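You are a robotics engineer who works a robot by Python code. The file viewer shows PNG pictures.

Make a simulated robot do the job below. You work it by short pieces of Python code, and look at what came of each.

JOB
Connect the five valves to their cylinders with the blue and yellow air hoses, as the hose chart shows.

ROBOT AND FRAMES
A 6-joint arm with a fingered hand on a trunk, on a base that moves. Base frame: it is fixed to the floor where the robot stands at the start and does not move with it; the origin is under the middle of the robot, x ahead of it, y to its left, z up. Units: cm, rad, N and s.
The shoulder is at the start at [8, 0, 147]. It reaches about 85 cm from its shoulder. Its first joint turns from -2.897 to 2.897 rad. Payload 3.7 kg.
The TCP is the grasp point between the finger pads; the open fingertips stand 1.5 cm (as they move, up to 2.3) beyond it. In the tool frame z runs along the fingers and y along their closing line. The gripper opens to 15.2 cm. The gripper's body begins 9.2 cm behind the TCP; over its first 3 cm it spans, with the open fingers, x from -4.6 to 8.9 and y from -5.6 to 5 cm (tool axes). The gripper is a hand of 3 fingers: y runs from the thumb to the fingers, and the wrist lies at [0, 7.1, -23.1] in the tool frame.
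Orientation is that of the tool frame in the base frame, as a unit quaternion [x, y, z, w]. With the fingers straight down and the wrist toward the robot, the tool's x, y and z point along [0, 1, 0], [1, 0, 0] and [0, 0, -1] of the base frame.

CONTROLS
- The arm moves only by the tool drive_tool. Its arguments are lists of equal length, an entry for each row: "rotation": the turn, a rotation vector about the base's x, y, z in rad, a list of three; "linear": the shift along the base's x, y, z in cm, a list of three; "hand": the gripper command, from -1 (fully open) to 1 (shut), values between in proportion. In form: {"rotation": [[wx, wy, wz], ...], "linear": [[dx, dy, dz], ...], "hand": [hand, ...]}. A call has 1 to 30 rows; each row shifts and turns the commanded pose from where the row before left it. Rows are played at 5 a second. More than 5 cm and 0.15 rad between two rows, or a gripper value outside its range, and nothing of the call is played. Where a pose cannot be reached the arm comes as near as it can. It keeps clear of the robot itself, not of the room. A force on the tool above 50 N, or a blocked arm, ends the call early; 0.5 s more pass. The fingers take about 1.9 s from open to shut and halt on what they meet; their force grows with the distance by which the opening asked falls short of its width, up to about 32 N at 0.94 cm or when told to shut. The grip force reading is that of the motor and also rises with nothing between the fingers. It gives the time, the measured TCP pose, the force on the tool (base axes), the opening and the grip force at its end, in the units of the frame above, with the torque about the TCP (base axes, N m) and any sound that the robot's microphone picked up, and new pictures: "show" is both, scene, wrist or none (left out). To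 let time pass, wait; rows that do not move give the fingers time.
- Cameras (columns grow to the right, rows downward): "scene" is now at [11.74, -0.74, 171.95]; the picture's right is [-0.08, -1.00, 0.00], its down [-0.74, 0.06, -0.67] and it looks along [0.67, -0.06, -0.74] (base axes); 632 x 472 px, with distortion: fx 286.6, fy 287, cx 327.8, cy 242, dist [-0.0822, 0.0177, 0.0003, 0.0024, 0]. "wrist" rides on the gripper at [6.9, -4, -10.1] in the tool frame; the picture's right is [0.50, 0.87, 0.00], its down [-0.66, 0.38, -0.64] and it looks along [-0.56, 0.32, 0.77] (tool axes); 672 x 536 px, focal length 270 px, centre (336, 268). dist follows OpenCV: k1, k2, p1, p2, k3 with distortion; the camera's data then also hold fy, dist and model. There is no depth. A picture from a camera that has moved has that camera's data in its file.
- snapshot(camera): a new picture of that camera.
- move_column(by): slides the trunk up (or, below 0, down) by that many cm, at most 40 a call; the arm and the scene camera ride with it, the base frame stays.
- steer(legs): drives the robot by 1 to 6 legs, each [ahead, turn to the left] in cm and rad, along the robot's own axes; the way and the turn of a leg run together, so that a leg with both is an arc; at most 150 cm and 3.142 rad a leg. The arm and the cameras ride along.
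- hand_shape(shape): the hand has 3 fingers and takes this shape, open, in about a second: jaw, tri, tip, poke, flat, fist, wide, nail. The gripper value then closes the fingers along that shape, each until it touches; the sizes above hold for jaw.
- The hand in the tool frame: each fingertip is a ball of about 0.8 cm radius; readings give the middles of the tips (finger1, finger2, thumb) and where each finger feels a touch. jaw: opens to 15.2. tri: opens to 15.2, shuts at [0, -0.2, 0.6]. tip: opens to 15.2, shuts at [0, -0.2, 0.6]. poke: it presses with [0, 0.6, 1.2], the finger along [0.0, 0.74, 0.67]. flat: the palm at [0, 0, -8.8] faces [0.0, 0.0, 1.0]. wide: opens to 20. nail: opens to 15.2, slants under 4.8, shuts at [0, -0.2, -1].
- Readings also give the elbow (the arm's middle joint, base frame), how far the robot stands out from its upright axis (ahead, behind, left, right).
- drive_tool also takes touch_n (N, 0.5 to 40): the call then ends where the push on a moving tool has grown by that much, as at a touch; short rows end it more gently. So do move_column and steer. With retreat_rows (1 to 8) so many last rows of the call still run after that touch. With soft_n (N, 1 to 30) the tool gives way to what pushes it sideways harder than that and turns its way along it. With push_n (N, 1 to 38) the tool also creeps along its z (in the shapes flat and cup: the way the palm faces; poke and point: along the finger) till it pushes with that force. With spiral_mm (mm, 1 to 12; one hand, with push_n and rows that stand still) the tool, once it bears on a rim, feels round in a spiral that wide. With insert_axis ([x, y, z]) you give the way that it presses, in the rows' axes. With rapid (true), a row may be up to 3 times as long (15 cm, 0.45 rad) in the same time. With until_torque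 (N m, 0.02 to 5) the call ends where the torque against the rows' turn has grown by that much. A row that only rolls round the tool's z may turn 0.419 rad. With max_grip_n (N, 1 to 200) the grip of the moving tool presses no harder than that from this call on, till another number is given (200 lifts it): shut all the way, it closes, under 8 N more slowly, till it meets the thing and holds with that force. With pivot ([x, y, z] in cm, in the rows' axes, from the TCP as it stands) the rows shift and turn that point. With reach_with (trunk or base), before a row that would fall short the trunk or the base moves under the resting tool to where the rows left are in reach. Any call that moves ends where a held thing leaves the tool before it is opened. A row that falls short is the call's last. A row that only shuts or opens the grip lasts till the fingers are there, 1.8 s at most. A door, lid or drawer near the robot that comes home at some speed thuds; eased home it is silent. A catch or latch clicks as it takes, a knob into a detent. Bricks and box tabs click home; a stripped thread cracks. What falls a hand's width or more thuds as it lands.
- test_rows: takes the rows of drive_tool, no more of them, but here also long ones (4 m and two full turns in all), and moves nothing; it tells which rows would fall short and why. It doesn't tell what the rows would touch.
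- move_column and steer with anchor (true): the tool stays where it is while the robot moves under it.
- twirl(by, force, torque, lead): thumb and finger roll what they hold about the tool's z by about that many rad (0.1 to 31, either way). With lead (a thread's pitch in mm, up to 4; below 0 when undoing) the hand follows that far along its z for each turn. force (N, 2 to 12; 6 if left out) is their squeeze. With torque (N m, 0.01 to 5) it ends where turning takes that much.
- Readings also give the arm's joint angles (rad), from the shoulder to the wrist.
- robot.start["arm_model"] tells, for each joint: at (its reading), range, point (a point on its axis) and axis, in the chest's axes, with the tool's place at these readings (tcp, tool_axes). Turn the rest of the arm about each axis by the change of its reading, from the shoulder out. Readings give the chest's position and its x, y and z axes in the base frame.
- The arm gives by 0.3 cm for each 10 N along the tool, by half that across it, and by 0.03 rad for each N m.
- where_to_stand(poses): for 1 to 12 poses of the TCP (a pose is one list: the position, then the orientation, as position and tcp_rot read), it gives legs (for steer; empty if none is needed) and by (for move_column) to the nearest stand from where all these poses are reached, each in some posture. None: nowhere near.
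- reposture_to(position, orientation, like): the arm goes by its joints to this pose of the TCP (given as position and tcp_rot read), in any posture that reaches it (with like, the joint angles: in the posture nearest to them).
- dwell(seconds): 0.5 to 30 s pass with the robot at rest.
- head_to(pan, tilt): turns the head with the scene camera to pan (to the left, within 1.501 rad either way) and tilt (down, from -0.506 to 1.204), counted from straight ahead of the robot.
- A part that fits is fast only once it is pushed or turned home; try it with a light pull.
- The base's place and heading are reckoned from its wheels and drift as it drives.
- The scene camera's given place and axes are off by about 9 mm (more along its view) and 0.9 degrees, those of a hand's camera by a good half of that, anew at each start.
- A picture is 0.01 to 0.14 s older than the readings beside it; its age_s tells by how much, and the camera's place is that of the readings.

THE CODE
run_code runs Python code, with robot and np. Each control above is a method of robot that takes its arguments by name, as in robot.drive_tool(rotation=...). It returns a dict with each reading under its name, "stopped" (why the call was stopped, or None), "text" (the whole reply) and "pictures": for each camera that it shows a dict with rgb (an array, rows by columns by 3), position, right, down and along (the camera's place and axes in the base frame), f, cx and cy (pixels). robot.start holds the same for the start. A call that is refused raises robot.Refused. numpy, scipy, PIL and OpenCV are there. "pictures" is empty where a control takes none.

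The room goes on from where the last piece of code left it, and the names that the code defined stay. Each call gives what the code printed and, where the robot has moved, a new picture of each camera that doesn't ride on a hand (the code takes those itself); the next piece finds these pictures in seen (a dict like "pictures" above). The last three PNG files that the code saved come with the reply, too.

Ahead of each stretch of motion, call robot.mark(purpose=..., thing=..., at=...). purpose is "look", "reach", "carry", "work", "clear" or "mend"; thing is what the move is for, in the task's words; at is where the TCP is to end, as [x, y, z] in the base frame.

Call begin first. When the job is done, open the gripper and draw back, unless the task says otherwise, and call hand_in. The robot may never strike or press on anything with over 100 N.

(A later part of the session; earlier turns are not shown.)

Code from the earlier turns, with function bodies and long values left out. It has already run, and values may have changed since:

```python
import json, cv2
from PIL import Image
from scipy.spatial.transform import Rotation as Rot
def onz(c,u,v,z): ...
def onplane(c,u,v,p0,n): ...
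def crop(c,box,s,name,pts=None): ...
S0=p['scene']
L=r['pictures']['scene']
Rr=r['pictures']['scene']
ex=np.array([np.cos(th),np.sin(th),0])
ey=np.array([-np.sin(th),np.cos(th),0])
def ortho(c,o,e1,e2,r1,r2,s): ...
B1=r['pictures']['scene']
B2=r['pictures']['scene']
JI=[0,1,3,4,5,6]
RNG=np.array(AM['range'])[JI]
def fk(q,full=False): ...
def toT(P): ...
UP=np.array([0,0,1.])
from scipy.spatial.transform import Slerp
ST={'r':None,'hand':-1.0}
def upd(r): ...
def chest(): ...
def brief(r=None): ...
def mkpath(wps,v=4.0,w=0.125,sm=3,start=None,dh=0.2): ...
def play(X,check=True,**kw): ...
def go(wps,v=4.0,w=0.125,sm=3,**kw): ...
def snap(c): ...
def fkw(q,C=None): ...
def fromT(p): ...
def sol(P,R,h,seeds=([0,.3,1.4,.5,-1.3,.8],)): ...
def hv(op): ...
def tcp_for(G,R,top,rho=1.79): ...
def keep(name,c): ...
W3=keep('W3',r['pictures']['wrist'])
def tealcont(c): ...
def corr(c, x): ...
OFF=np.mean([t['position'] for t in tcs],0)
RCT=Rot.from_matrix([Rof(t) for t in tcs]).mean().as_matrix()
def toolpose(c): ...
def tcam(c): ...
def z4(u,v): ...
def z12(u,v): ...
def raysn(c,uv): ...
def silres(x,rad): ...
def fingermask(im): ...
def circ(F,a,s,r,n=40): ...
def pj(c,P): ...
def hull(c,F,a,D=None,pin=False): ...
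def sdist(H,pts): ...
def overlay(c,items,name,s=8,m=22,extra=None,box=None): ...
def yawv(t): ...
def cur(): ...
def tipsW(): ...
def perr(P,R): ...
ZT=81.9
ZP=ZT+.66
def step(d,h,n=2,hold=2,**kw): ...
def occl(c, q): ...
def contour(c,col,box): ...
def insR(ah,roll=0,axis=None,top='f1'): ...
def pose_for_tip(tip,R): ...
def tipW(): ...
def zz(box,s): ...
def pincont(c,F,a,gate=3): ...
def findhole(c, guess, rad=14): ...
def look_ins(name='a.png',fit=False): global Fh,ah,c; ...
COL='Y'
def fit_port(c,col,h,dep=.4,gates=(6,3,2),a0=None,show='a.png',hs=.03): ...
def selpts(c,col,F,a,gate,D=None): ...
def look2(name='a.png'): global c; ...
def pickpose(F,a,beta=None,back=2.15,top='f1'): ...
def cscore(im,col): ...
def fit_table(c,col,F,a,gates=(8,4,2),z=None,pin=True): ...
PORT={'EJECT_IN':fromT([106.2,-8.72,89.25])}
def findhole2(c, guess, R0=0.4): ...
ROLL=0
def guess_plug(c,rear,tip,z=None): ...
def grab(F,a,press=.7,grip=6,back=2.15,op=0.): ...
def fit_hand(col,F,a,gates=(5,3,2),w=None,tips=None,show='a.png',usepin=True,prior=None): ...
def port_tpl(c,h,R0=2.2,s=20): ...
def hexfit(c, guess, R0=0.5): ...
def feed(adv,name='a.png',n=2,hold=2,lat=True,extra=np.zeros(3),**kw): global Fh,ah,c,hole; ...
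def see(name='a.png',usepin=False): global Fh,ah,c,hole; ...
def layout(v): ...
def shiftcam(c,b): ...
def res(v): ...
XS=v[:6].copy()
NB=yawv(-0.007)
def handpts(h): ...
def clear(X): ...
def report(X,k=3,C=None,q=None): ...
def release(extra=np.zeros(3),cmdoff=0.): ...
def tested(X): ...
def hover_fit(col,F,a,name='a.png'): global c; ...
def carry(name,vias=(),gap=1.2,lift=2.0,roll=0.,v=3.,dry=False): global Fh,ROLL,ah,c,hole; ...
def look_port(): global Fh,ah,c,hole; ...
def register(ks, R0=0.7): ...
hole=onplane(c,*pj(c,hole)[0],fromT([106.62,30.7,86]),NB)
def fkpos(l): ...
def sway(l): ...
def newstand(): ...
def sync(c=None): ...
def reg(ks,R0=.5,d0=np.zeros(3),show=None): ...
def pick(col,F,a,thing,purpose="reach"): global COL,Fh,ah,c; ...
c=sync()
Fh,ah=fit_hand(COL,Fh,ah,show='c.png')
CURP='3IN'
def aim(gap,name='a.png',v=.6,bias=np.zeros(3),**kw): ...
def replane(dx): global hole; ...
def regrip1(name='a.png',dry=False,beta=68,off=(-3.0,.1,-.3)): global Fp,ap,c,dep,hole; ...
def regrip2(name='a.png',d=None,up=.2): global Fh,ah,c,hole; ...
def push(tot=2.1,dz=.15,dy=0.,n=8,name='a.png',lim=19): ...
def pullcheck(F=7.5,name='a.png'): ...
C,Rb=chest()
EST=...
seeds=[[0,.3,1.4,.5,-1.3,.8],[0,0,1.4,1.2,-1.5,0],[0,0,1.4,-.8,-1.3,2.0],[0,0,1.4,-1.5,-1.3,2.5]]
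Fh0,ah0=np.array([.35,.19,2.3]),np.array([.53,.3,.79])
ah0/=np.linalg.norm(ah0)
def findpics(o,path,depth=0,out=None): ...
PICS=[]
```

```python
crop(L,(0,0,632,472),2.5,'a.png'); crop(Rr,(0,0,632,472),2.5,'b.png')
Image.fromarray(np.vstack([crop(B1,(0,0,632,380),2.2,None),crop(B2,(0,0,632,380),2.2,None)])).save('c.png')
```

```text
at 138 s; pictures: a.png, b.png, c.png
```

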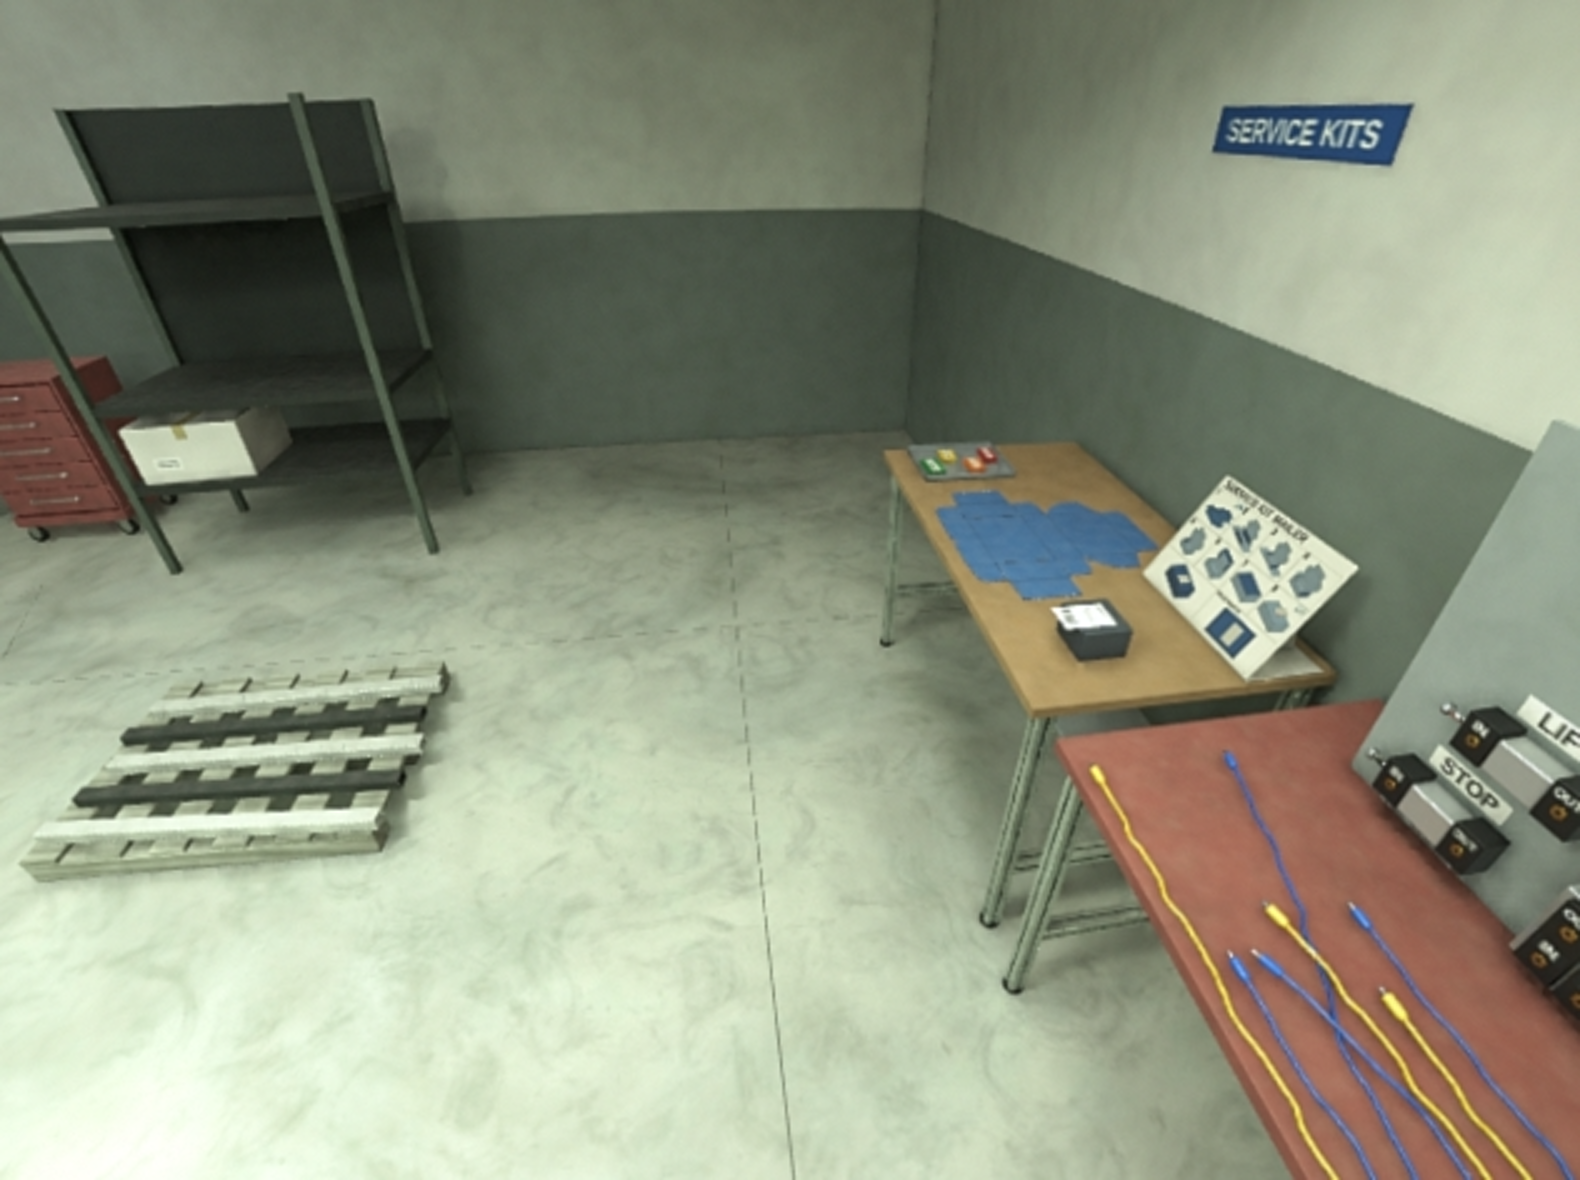

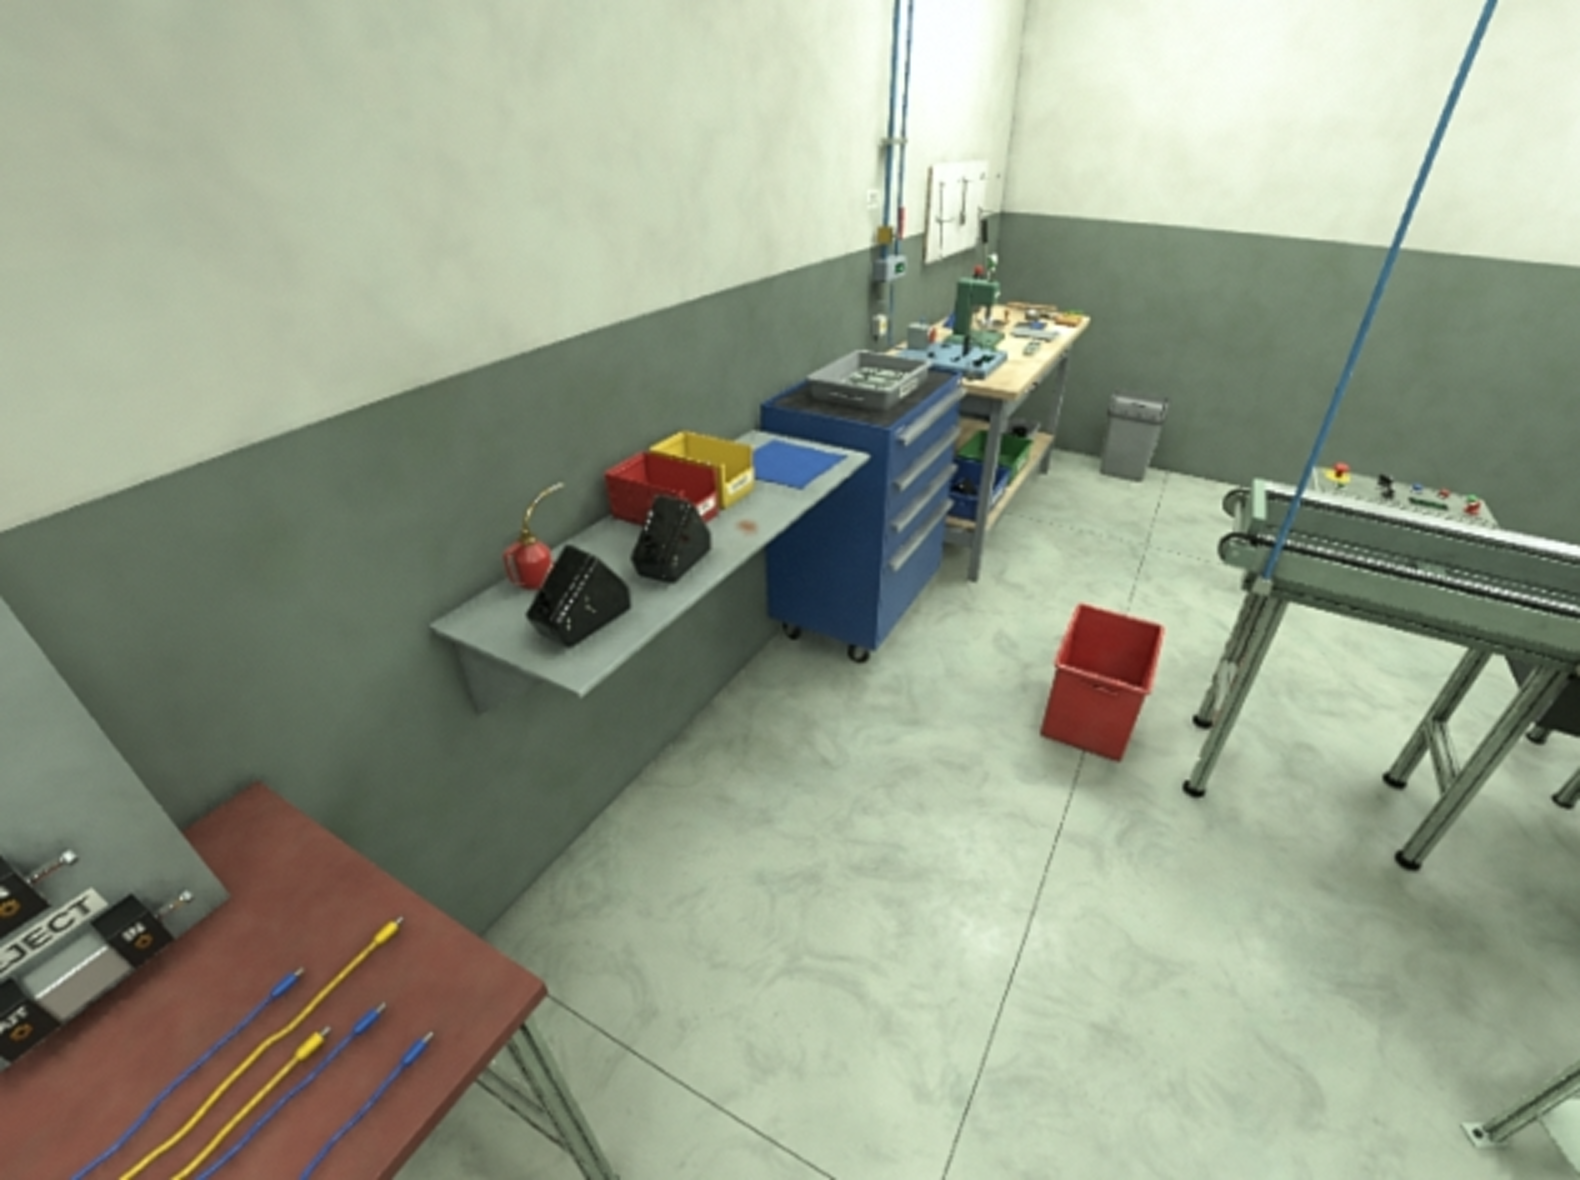

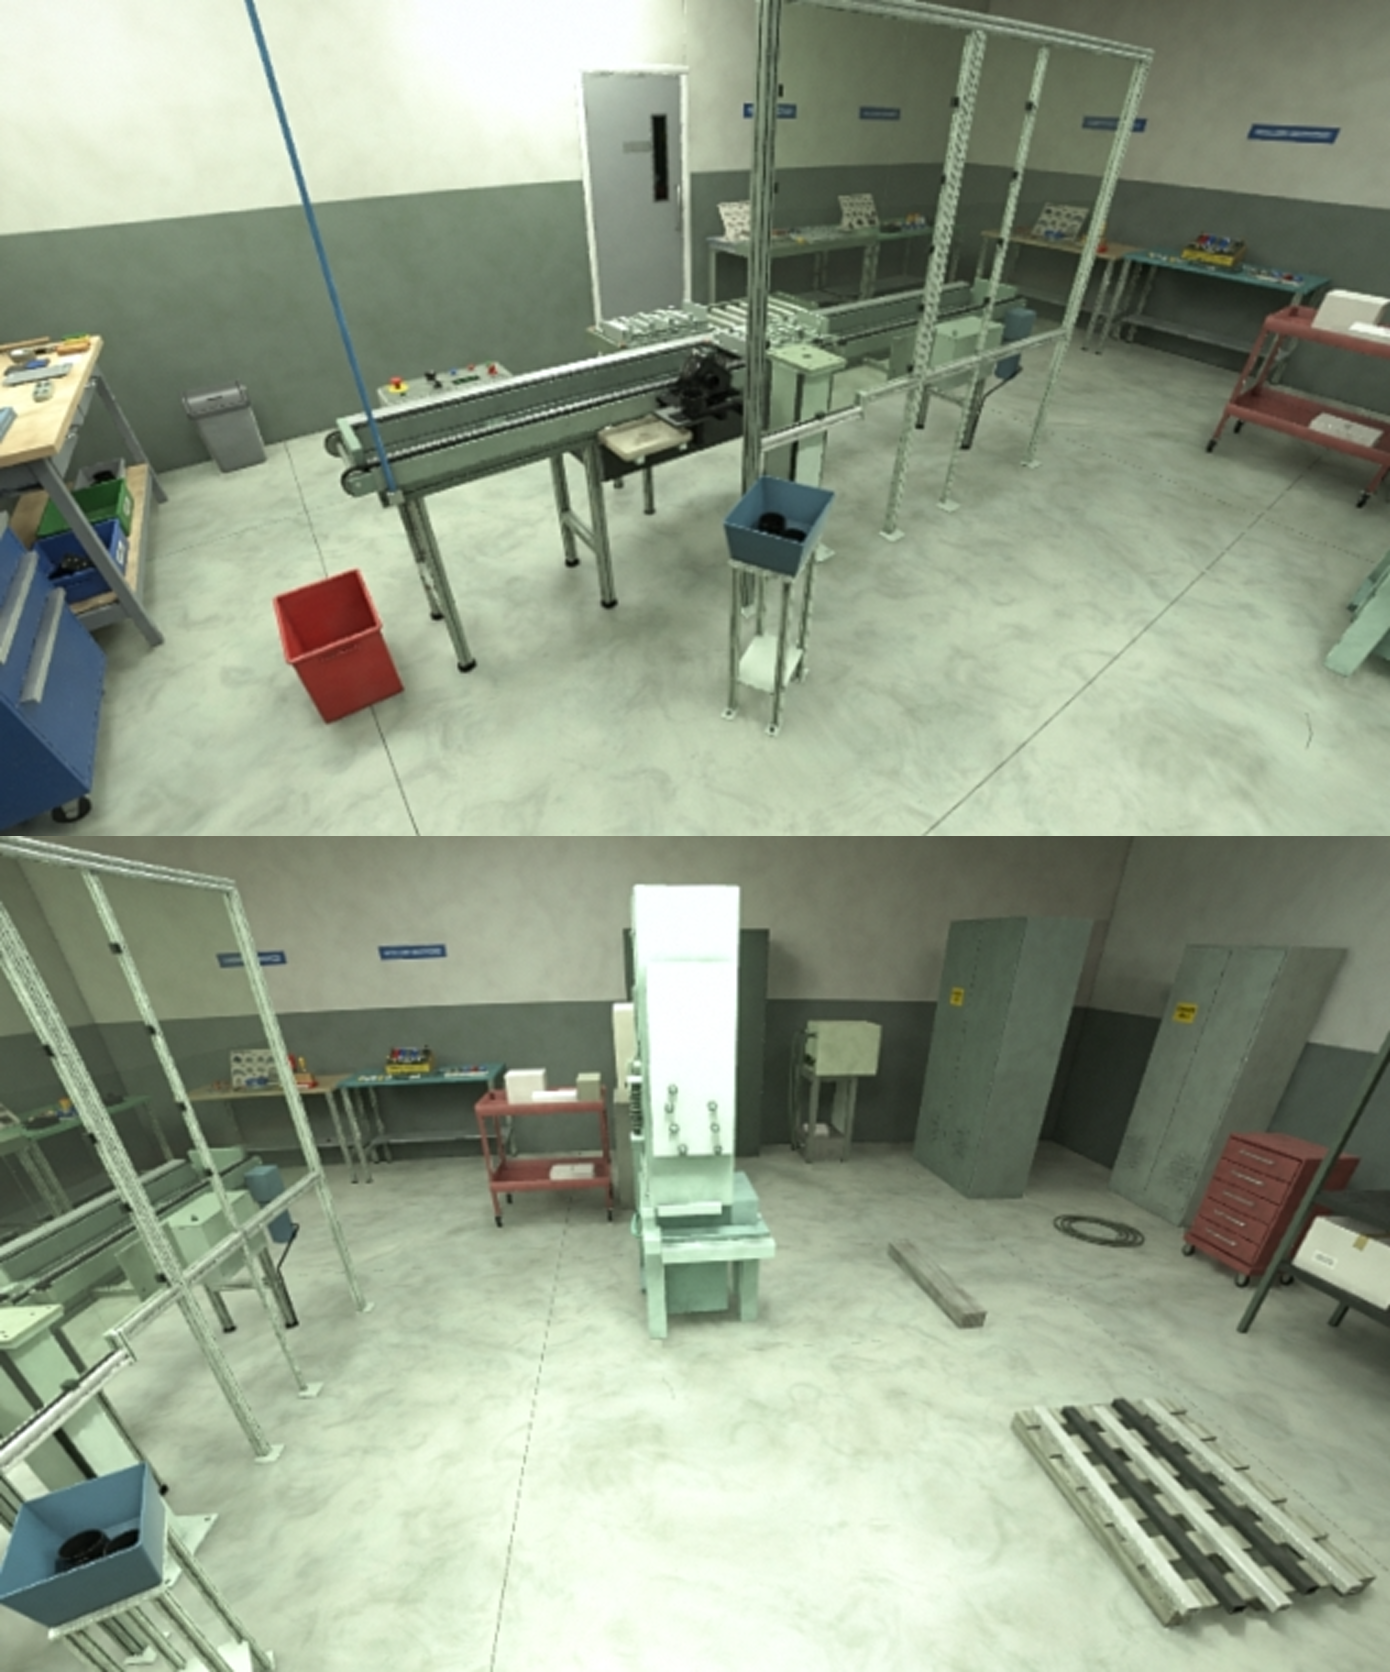

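```python
s0=corr(S0,XS)
for nm,uv in (('botR',(401.5,221)),('botL',(196,202)),('backR',(428.5,197.5)),('frontR',(447.5,325.5))): print(nm,toT(onz(s0,*uv,ZT)))
for nm,uv in (('topR',(438.5,67.5)),('topL',(140,57.5))): print(nm,toT(onplane(s0,*uv,fromT([111.2,30,100]),NB)))
print(RNG,JI,OFF,RCT)
```

```text
botR [111.2  -19.52  81.9 ]
botL [110.49  79.26  81.9 ]
backR [130.53 -33.73  81.9 ]
frontR [ 61.58 -33.32  81.9 ]
topR [110.86 -18.43 145.43]
topL [111.55  79.93 145.05]
[[-2.86  2.86]
 [-1.15  2.16]
 [ 0.03  2.57]
 [-2.86  2.86]
 [-2.01  0.96]
 [-3.    3.  ]] [0, 1, 3, 4, 5, 6] [ 6.86 -3.93 -9.94] [[ 0.5  -0.66 -0.56]
 [ 0.87  0.38  0.32]
 [-0.   -0.64  0.77]]
at 138 s; pictures: none, as the robot has not moved
```

```python
rng=np.random.default_rng(0)
fm=fingermask(W3['rgb'])|(W3['rgb'].sum(2)<90)
tx,ty=np.meshgrid([114.5,117,120,124,128],[-12,0,12,30,55]); TG=np.c_[tx.ravel(),ty.ravel(),np.full(tx.size,82.3)]
TGW=np.array([fromT(t) for t in TG])
def viewscore(q,Cc):
    P,R=fkw(q,Cc); cp=P+R@OFF; ax=R@RCT; t=toT(cp)
    d=(TGW-cp)@ax; uv=d[:,:2]/np.maximum(d[:,2:],1e-3)*270+[336,268]
    inimg=(d[:,2]>0)&(uv[:,0]>10)&(uv[:,0]<660)&(uv[:,1]>10)&(uv[:,1]<470)
    occ=(uv[:,1]>200)&(uv[:,0]>150-(uv[:,1]-250)*.4)&(uv[:,0]<540+(uv[:,1]-250)*.3)
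    vis=np.ones(len(TG),bool)
    for xb in (111.,113.):
        s_=(xb-t[0])/(TG[:,0]-t[0]); yb=t[1]+s_*(TG[:,1]-t[1]); zb=t[2]+s_*(TG[:,2]-t[2])
        vis&=~((s_>0)&(s_<1)&(yb>-19.5)&(zb<145.5))
    hp=handpts(hv(2.6)); W=toT(P+hp[:,:3]@R.T); _,_,pts,_=fk(q,True); A=toT(Cc+pts@Rb.T)
    W=np.r_[W,[A[3]+(A[4]-A[3])*k for k in (0,.5,1)]]; rad=np.r_[hp[:,3],[6,6,6]]
    def dbox(lo,hi): return np.linalg.norm(np.maximum(np.maximum(lo-W,W-hi),0),axis=1)-rad
    cl=min(dbox(np.array([111,-19.5,80]),np.array([113.5,80,145.5])).min(),dbox(np.array([105,-17,80]),np.array([113,80,112])).min(),(W[:,2]-rad-ZT).min()-2,(131-W[:,0]-rad).min())
    return (inimg&~occ&vis).sum(),cl,t
best=[]
for h in (140,132,124):
    Cc=np.array([C[0],C[1],h]); res=[]
    for i in range(12000):
        q=rng.uniform([.45,.5,.1,-2.2,-1.9,-2.9],[1.05,1.6,1.3,2.2,.9,2.9])
        P,R=fkw(q,Cc)
        if toT(P+R@OFF)[0]<106: continue
        n,cl,t=viewscore(q,Cc)
        if cl>3: res.append((n,cl,t,q))
    res.sort(key=lambda x:-x[0]); best.append(res[:30])
    for x in res[:5]: print(h,x[0],round(x[1],1),x[2].round(0),x[3].round(2))
```

```text
140 9 3.4 [110. -29. 131.] [ 0.89  1.5   0.13  0.84 -1.3   1.45]
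140 8 4.1 [109. -31. 132.] [ 0.78  1.36  0.62  0.32 -1.39  2.05]
140 8 6.0 [114. -10. 163.] [ 0.67  1.56  1.03  1.15 -1.38  2.65]
140 6 4.3 [116. -22. 157.] [ 0.7   1.46  0.79  1.24 -0.8   2.48]
140 6 3.4 [108. -31. 128.] [ 0.84  1.51  0.19  0.64 -1.17  2.42]
132 7 4.7 [113. -10. 161.] [ 0.61  1.56  1.13  0.98 -1.12  2.72]
132 6 5.8 [113. -18. 160.] [ 0.54  1.53  0.99  0.4  -0.56  2.87]
132 5 6.9 [107. -35. 134.] [ 0.81  1.56  0.43  0.21 -1.19  2.19]
132 4 6.2 [115.  -6. 165.] [ 0.48  1.54  1.1   1.04 -0.68  2.59]
132 4 4.8 [111. -27. 131.] [ 0.89  1.28  0.62  1.   -1.14  0.91]
124 7 5.7 [107. -39. 114.] [ 0.88  1.24  0.48 -1.59  0.36 -0.68]
124 7 3.9 [108. -37. 111.] [ 0.79  1.32  0.27  1.33 -0.1   2.68]
124 6 5.2 [107. -32. 124.] [ 0.92  1.53  0.45  0.83 -1.42  2.1 ]
124 5 5.4 [108. -38. 117.] [ 0.84  1.38  0.22  1.99 -0.38  1.83]
124 4 7.7 [107. -33. 139.] [ 0.85  1.58  0.66  0.4  -1.18  1.83]
at 138 s; pictures: none, as the robot has not moved
```

```python
def scene(n=4):
    ps=[snap('scene') for _ in range(n)]; s=dict(ps[0]); s['rgb']=np.mean([p_['rgb'] for p_ in ps],0).round().astype(np.uint8); return corr(s,XS)
def topview(s,x0,x1,y0,y1,sc,name=None,marks=(),grid=5):
    # picture of the table plane: up = +x, left = +y
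    im=ortho(s,fromT([x1,y1,ZP]),-ey,-ex,(0,y1-y0),(0,x1-x0),sc).copy()
    for y in range(int(np.ceil(y0/grid))*grid,int(y1)+1,grid):
        u=int((y1-y)*sc); cv2.line(im,(u,0),(u,8),(255,255,255),1); cv2.putText(im,str(y),(u-8,20),0,.4,(255,255,255),1)
    for x in range(int(np.ceil(x0/grid))*grid,int(x1)+1,grid):
        v=int((x1-x)*sc); cv2.line(im,(0,v),(8,v),(255,255,255),1); cv2.putText(im,str(x),(10,v+4),0,.4,(255,255,255),1)
    for F_,a_ in marks:
        n_=np.cross(UP,a_); P_=toT(np.array([F_+.65*n_,F_+.25*n_,F_+.25*n_+1.3*a_,F_-.25*n_+1.3*a_,F_-.25*n_,F_-.65*n_,F_-.65*n_-2.86*a_,F_+.65*n_-2.86*a_]))
        cv2.polylines(im,[np.c_[(y1-P_[:,1])*sc,(x1-P_[:,0])*sc].round().astype(np.int32)],True,(255,0,255),1,cv2.LINE_AA)
    if name: Image.fromarray(im).save(name)
    return im
def scene_fit(s,col,xy,ang,name='b.png',rng_=2.0):
    # match a sleeve + hose stub template in the table-plane picture
    sc=10; x0,x1,y0,y1=xy[0]-9,xy[0]+9,xy[1]-9,xy[1]+9
    im=ortho(s,fromT([x1,y1,ZP]),-ey,-ex,(0,18),(0,18),sc).astype(float)
    f=((im[...,0]+im[...,1])/2-im[...,2]) if col=='Y' else (im[...,2]-im[...,0])
    f=f-np.median(f); f=np.clip(f/np.percentile(f,99.3),0,1.1)
    Y_,X_=np.meshgrid(y1-np.arange(im.shape[1])/sc,x1-np.arange(im.shape[0])/sc)
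    def cost(v):
        ca,sa=np.cos(v[2]),np.sin(v[2]); l=(X_-v[0])*ca+(Y_-v[1])*sa; t=np.abs(-(X_-v[0])*sa+(Y_-v[1])*ca)
        sm=lambda x:np.clip(x/.6+.5,0,1)
        m=np.maximum(sm(.68-t)*sm(-l+.05)*sm(l+2.9),.75*sm(.33-t)*sm(-l-2))
        wgt=sm(1.5-t)*sm(1.5-l)*sm(l+4.6)
        return (wgt*((f-m)**2-m*0)).sum()/wgt.sum()
    from scipy.optimize import minimize
    st=[np.array([xy[0]+i,xy[1]+j,np.radians(ang+k)]) for i in np.arange(-rng_,rng_+.1,1) for j in np.arange(-rng_,rng_+.1,1) for k in (-20,0,20)]
    v=min(st,key=cost); o=minimize(cost,v,method='Nelder-Mead',options=dict(initial_simplex=v+np.r_[np.zeros((1,3)),np.diag([.4,.4,.15])],xatol=.01,fatol=1e-5)); v=o.x
    F_,a_=fromT([v[0],v[1],ZP]),yawv(v[2]); print('scene plug',v[:2].round(2),np.degrees(v[2]).round(1),'cost',round(o.fun,3))
    if name: topview(s,v[0]-7,v[0]+7,v[1]-9,v[1]+9,40,name,[(F_,a_)],grid=2)
    return F_,a_
s=scene(); topview(s,58,112,-36,98,11,'a.png')
F,a=scene_fit(s,'B',(90.3,-16.9),-90)
```

```text
scene plug [ 90.45 -16.99] -89.6 cost 0.039
at 138 s; pictures: a.png, b.png
```

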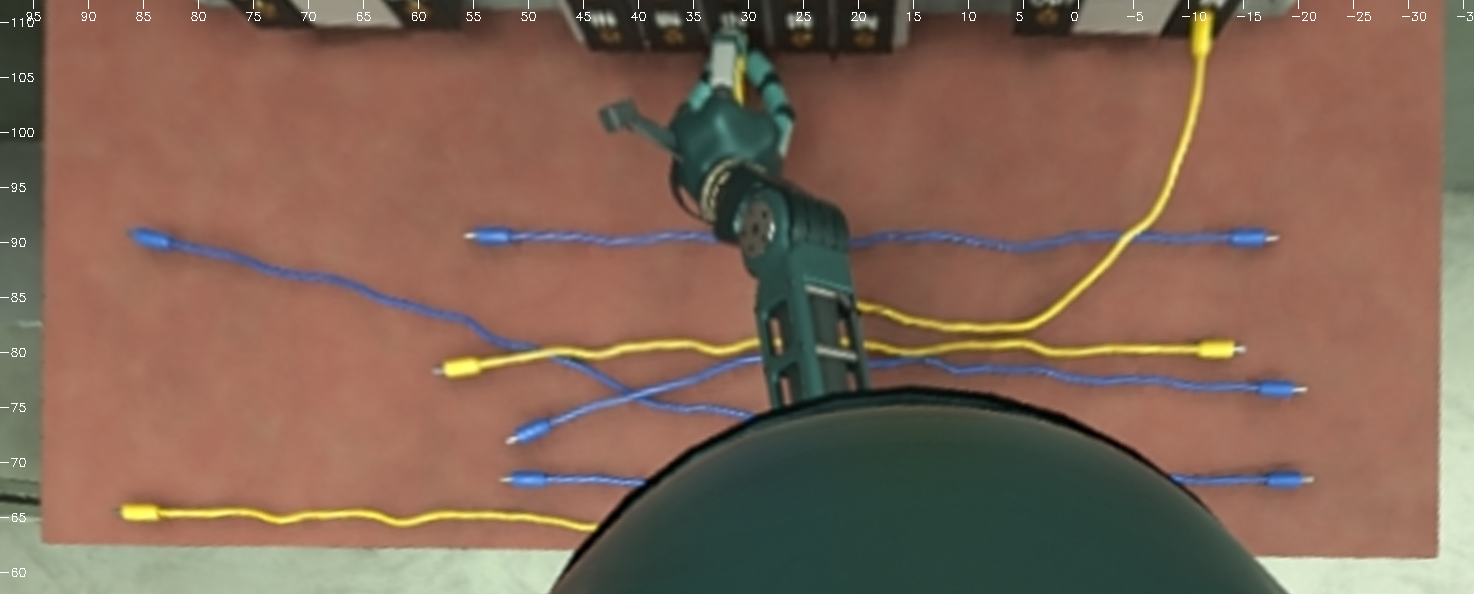

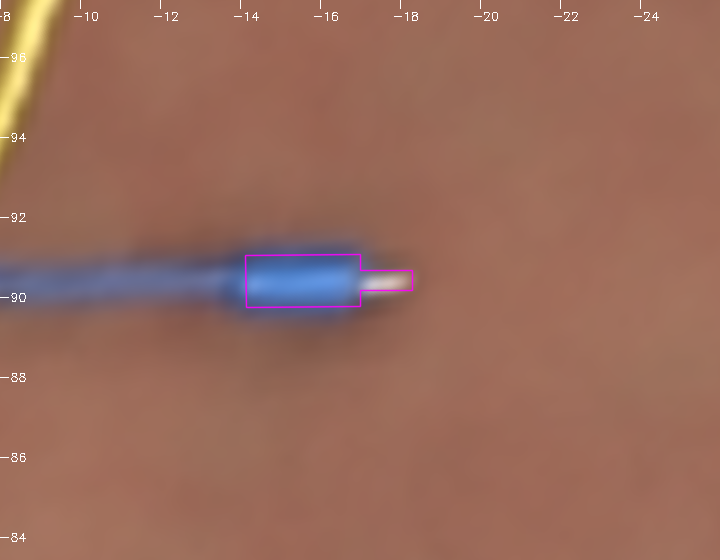

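```python
def leave_to(F,a,vias,thing,dry=False,cmdoff=None,rel=True,v=4.5,w=.135,hov=1.3):
    global c
    P,R=cur(); Pg,Rg=pickpose(F,a); sl=Slerp([0,1],Rot.from_matrix([R,Rg])); h0=ST['hand']
    f=np.array(ST['r'].get('mean force',ST['r']['force'])); off=-f/15.*.5 if cmdoff is None else cmdoff
    wps=[(fromT(p_),sl(t).as_matrix() if np.isscalar(t) else t,hv(2.6) if i else None,v) for i,(p_,t) in enumerate(vias)]+[(Pg+(hov+2.2)*UP,Rg,hv(2.6),v),(Pg+hov*UP,Rg,hv(2.6),1.5)]
    X1=None
    if rel:
        ST['hand']=hv(3.6)
        X1=mkpath([(P-.8*NB+.3*UP,R,None,.6),(P-2.6*NB+2.2*UP,R,None,1.5)],sm=1,start=(P+off,R)); X1=np.r_[X1[:1],X1]
        X=mkpath(wps,w=w,start=(X1[-1,:3],R))
    else: X=mkpath(wps,w=w)
    if dry:
        report(X if X1 is None else np.r_[X1,X[1:]],2); ST['hand']=h0; return
    tested(X if X1 is None else np.r_[X1,X[1:]])
    if rel:
        robot.mark(purpose="clear",thing="the plugged hose",at=X1[-1,:3].tolist())
        r=play(X1); c=sync(); overlay(c,[],'c.png',6,box=(250,130,420,300))
        if r['stopped']: brief(); return
    robot.mark(purpose="reach",thing=thing,at=Pg.tolist())
    r=play(X); brief()
vias=[([97,26,93.5],.1),([92,0,92],.7)]
leave_to(F,a,vias,'',dry=True)
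```

```text
[[ -0.17  -0.01   1.44   0.74  -0.71   0.46   0.   103.8   31.02  86.97   0.09   2.62]
 [ -0.17  -0.03   1.47   0.73  -0.72   0.48   0.   103.27  31.02  87.13   0.61   2.79]
 [ -0.19  -0.09   1.61   0.66  -0.77   0.56   0.   101.42  31.03  89.05   2.47   4.7 ]
 [ -0.16  -0.18   1.79   0.57  -0.81   0.71   0.    99.1   28.22  91.33   4.77   6.97]
 [ -0.07  -0.28   1.97   0.44  -0.84   0.94   0.    96.17  21.71  93.25   7.75   8.91]
 [  0.05  -0.29   1.99   0.32  -0.82   1.13   0.    94.77  14.4   92.83   9.34   8.57]
 [  0.19  -0.26   1.98   0.21  -0.85   1.32   0.    93.36   7.1   92.41  10.56   8.25]
 [  0.33  -0.17   1.91   0.11  -0.88   1.49   0.    92.06  -0.4   91.61   9.18   7.51]
 [  0.48  -0.02   1.71   0.01  -0.87   1.64   0.    91.09  -8.57  89.45   7.59   5.4 ]
 [  0.56   0.12   1.46  -0.07  -0.8    1.76   0.    90.51 -14.13  86.81   6.72   2.81]
 [  0.57   0.14   1.38  -0.08  -0.74   1.79   0.    90.43 -14.83  85.38   6.63   1.38]
 [  0.57   0.14   1.38  -0.08  -0.74   1.79   0.    90.43 -14.83  85.38   6.63   1.38]]
at 138 s; pictures: none, as the robot has not moved
```

```python
leave_to(F,a,vias,'blue air hose, right plug')
F,a=hover_fit('B',F,a)
Image.fromarray(c['rgb']).save('b.png')
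```

```text
t 144.0 stop None P [84.65, -35.14, 85.52] F [-0.3, 0.7, -0.5] w 2.62 ff 0.1 q [0.574, 0.145, 0.0, 1.372, -0.079, -0.74, 1.78] chest z 139.95
   fingertips [[1.82, 0.93, 0.6], [-1.75, 1.16, 0.77], [-0.06, -2.24, 0.63]]
   joints allow a turn about the tool's z of [0.524, -2.443]
plug [ 90.35 -16.93  82.56] [ 0.02 -1.    0.  ] 0.4 104
at 144 s; pictures: scene, c.png, a.png, b.png
```

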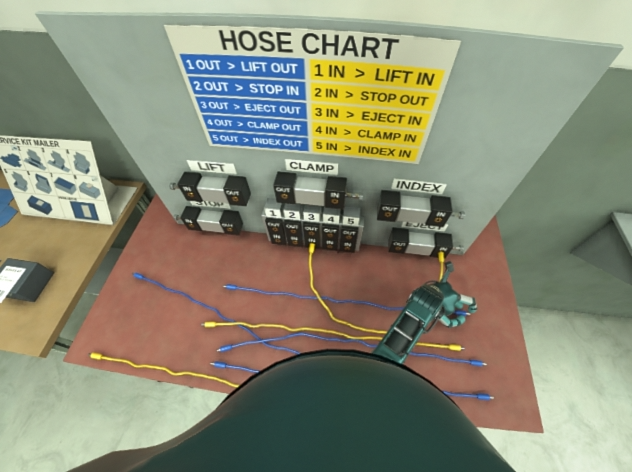

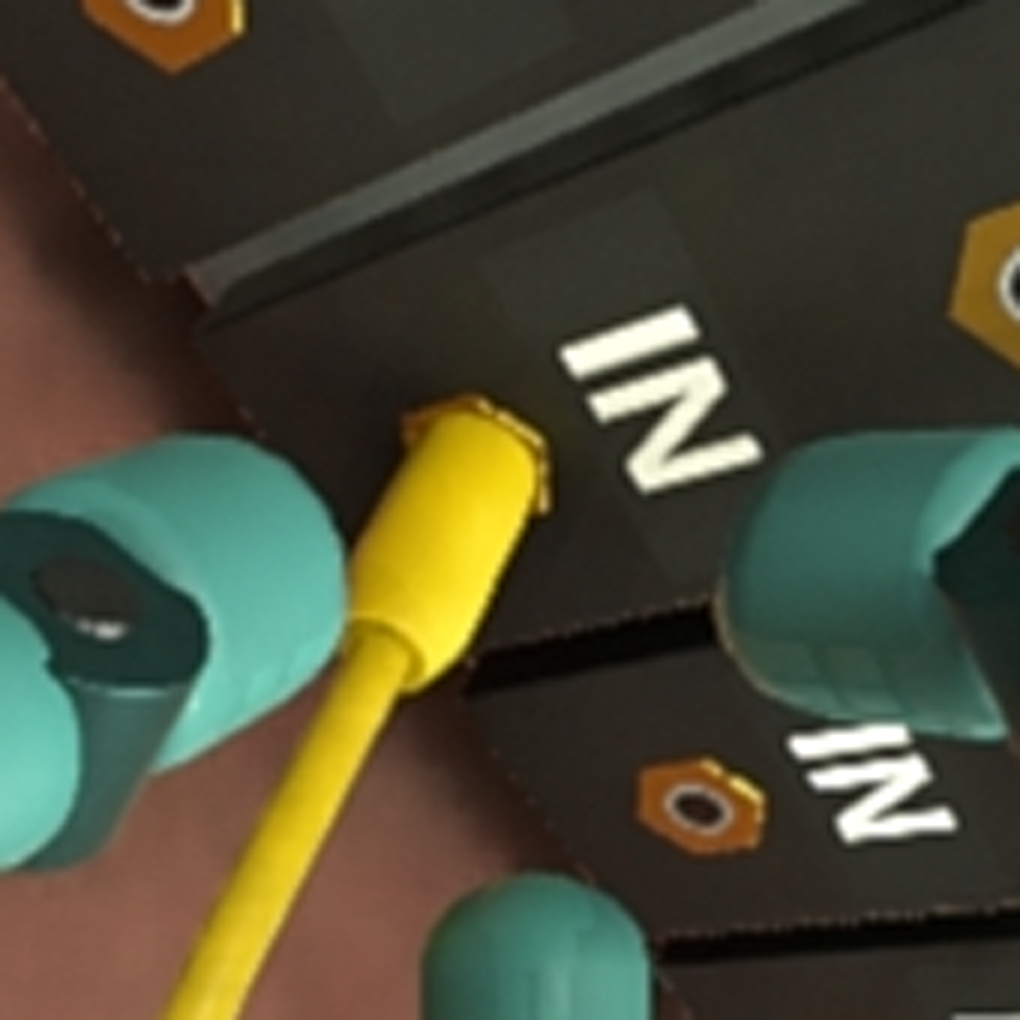

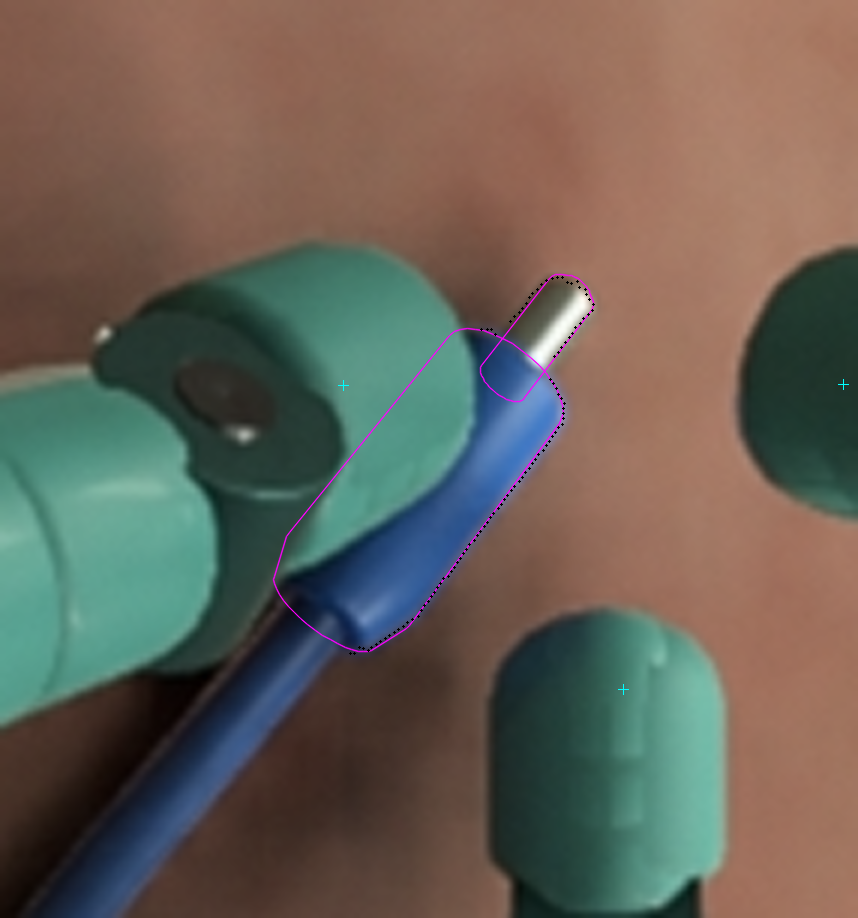

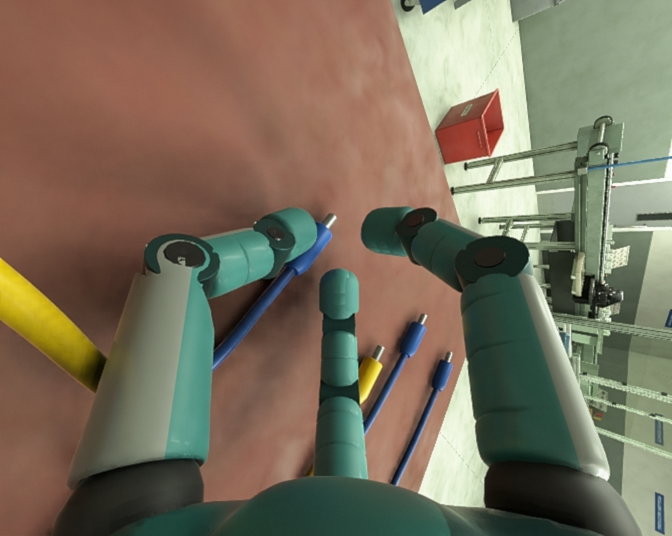

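```python
for i in range(1,6):
    for k,z in (('IN',86.03),('OUT',92.18)):
        y=30.78-(i-3)*5.47; PORT[f'{i}{k}']=fromT([106.5+.007*(y-30.78),y,z])
def pick(col,F,a,thing,purpose="reach"):
    global Fh,ah,c,COL
    COL=col; robot.mark(purpose=purpose,thing=thing,at=pickpose(F,a)[0].tolist())
    c=grab(F,a,grip=9,op=0.); P,R=cur()
    Fh,ah=fit_hand(col,R.T@(F-P),R.T@a,show='c.png')
    t=ST['r'].get('touch',[None]*3); assert t[1] is not None and t[2] is not None
pick('B',F,a,'blue air hose, right plug')
vias=[([92,-9,90],.35),([96,0,91.5],.9)]
carry('EJECT_OUT',vias,dry=True)
```

```text
t 146.3 stop None P [84.65, -34.88, 83.77] F [-0.7, 0.1, 8.9] w 1.54 ff 6.8 q [0.571, 0.152, 0.0, 1.293, -0.084, -0.661, 1.78] chest z 139.96
   mean force [-1.22, 0.18, 8.64]
   fingertips [[0.6, 0.43, 0.56], [-1.32, 0.76, 0.49], [-0.03, -1.47, 0.43]]
   touch [[0.44, 0.32, 1.3], [-1.12, 0.2, 0.51], [-0.54, -1.09, 0.72]]
   joints allow a turn about the tool's z of [0.349, -2.094]
tips [[90.35, -15.65, 84.07], [89.09, -14.74, 82.88], [91.67, -14.65, 82.93]]
inhand F [0.18 0.21 2.35] a [0.46 0.3  0.84] beta 56.7 lat -1.7 d [1.38 1.3  1.3 ] back [1.24 2.08 2.21] n 58 24 rms 0.33
[[  0.57   0.15   1.28  -0.09  -0.65   1.79   0.    90.4  -14.76  83.6    6.79   0.12]
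 [  0.57   0.13   1.38  -0.05  -0.73   1.74   0.    90.47 -14.54  85.38   6.87   1.91]
 [  0.62   0.02   1.61   0.26  -0.88   1.3    0.    91.28 -11.61  88.1    8.24   4.61]
 [  0.71  -0.03   1.75   0.56  -1.12   0.84   0.    92.5   -7.89  90.16  10.32   6.68]
 [  0.79  -0.     1.73   0.74  -1.38   0.49   0.    94.14  -4.18  90.8   10.45   7.32]
 [  0.8    0.09   1.64   0.82  -1.63   0.23   0.    96.07  -0.27  91.28   8.4    7.8 ]
 [  0.68   0.19   1.47   0.83  -1.64   0.12   0.   100.43   4.04  90.53   4.03   7.05]
 [  0.66   0.22   1.42   0.83  -1.62   0.12   0.   101.68   4.25  90.32   2.78   6.85]]
at 146 s; pictures: scene, c.png
```

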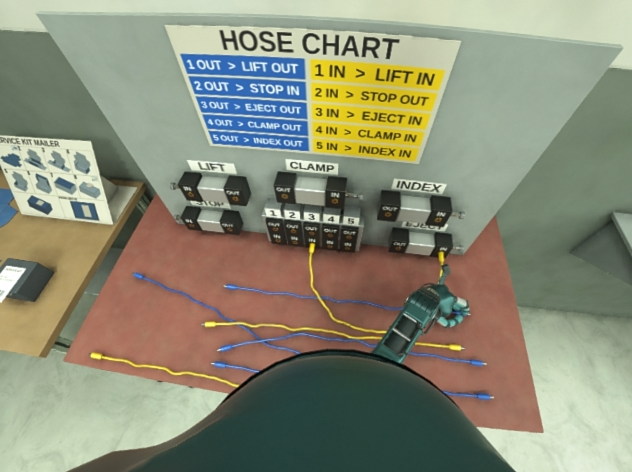

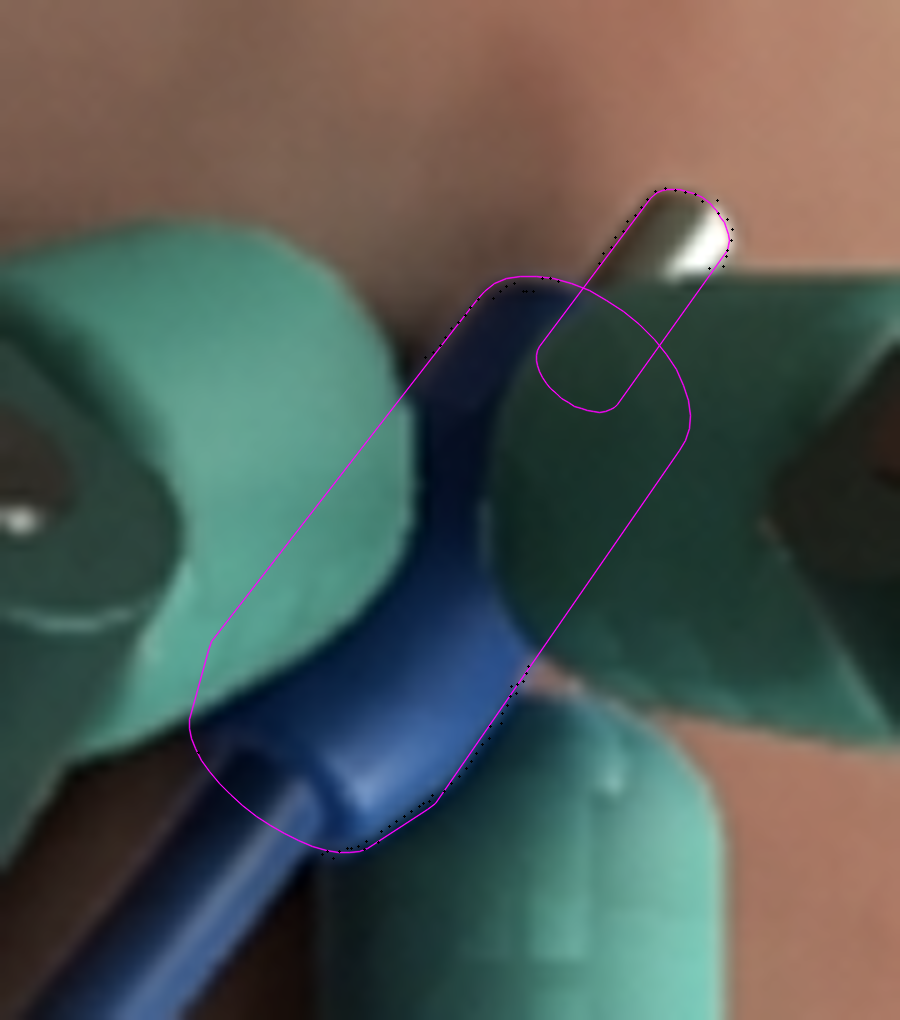

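```python
def carry(name,vias=(),gap=1.2,lift=2.0,roll=0.,v=3.,dry=False,w=.12,purpose="carry",**kw):
    global hole,c,Fh,ah,ROLL,CURP
    ROLL=roll; CURP=name; hole=PORT[name].copy(); Ri=insR(ah,roll); Pi=pose_for_tip(hole-gap*NB,Ri); P,R=cur()
    sl=Slerp([0,1],Rot.from_matrix([R,Ri]))
    X=mkpath([(P+lift*UP,R,None,.9)]+[(fromT(p_),sl(t).as_matrix() if np.isscalar(t) else t,None,v) for p_,t in vias]+[(Pi-2*NB+.3*UP,Ri,None,v),(Pi,Ri,None,1.2)],w=w,start=(P-.2*UP,R))
    if dry: report(X); return
    robot.mark(purpose=purpose,thing=("yellow" if COL=='Y' else "blue")+" air hose to "+(name.replace('_',' ') if '_' in name else 'valve '+name[0]+' '+name[1:]),at=pose_for_tip(hole+1.3*NB,Ri).tolist())
    r=play(tested(X),**kw); brief()
    if not r['stopped']: look_port()
carry('EJECT_OUT',vias,max_grip_n=7)
Image.fromarray(c['rgb']).save('b.png')
```

```text
STOPPED stopped in row 5: the held thing left the tool; the commanded pose is now the measured one
t 147.7 stop stopped in row 5: the held thing left the tool; the commanded pose is now the measured one P [84.66, -34.48, 85.48] F [0.9, 0.2, 0.2] w 0.0 ff 0.0 q [0.581, 0.117, 0.0, 1.412, -0.012, -0.749, 1.689] chest z 139.94
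   fingertips [[0.06, 0.14, 0.64], [-1.09, 0.63, 0.74], [-0.03, -1.13, 0.64]]
   joints allow a turn about the tool's z of [0.524, -2.967]
   stopped in row 5 the held thing left the tool; the commanded pose is now the measured one
at 148 s; pictures: scene, b.png
```

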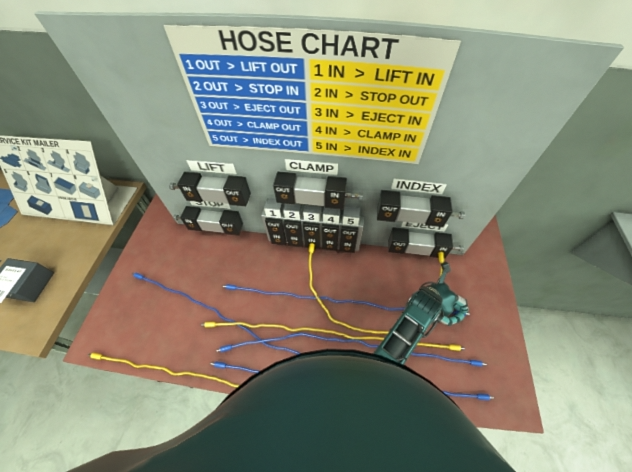

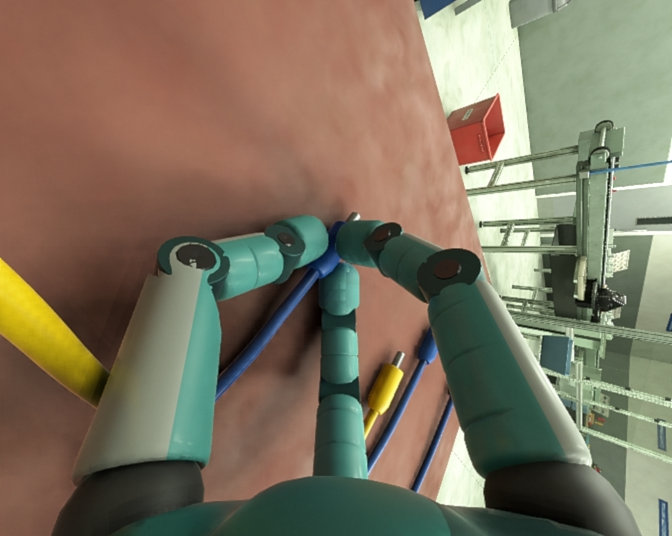

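```python
def pick(col,F,a,thing,purpose="reach"):
    global Fh,ah,c,COL
    COL=col; robot.mark(purpose=purpose,thing=thing,at=pickpose(F,a)[0].tolist())
    c=grab(F,a,grip=9,op=1.35); P,R=cur()
    Fh,ah=fit_hand(col,R.T@(F-P),R.T@a,show='c.png')
    t=ST['r'].get('touch',[None]*3); assert t[1] is not None and t[2] is not None
c=sync(); F,a=hover_fit('B',F,a)
Pg,Rg=pickpose(F,a)
robot.mark(purpose="mend",thing="blue air hose, right plug",at=Pg.tolist())
r=go([(Pg+1.3*UP,Rg,hv(2.6))],v=1.,sm=1); brief()
F,a=hover_fit('B',F,a,'b.png')
```

```text
plug [ 90.3  -16.7   82.56] [ 0.01 -1.    0.  ] 0.31 30
t 148.7 stop None P [84.55, -34.76, 85.32] F [0.4, 0.0, 0.2] w 2.46 ff 0.0 q [0.567, 0.136, 0.0, 1.384, -0.079, -0.742, 1.785] chest z 139.87
   fingertips [[1.76, 0.97, 0.64], [-1.78, 1.03, 0.55], [-0.05, -2.14, 0.66]]
   joints allow a turn about the tool's z of [0.349, -2.443]
plug [ 90.35 -16.77  82.56] [ 0.04 -1.    0.  ] 0.4 107
at 149 s; pictures: scene, a.png, b.png
```

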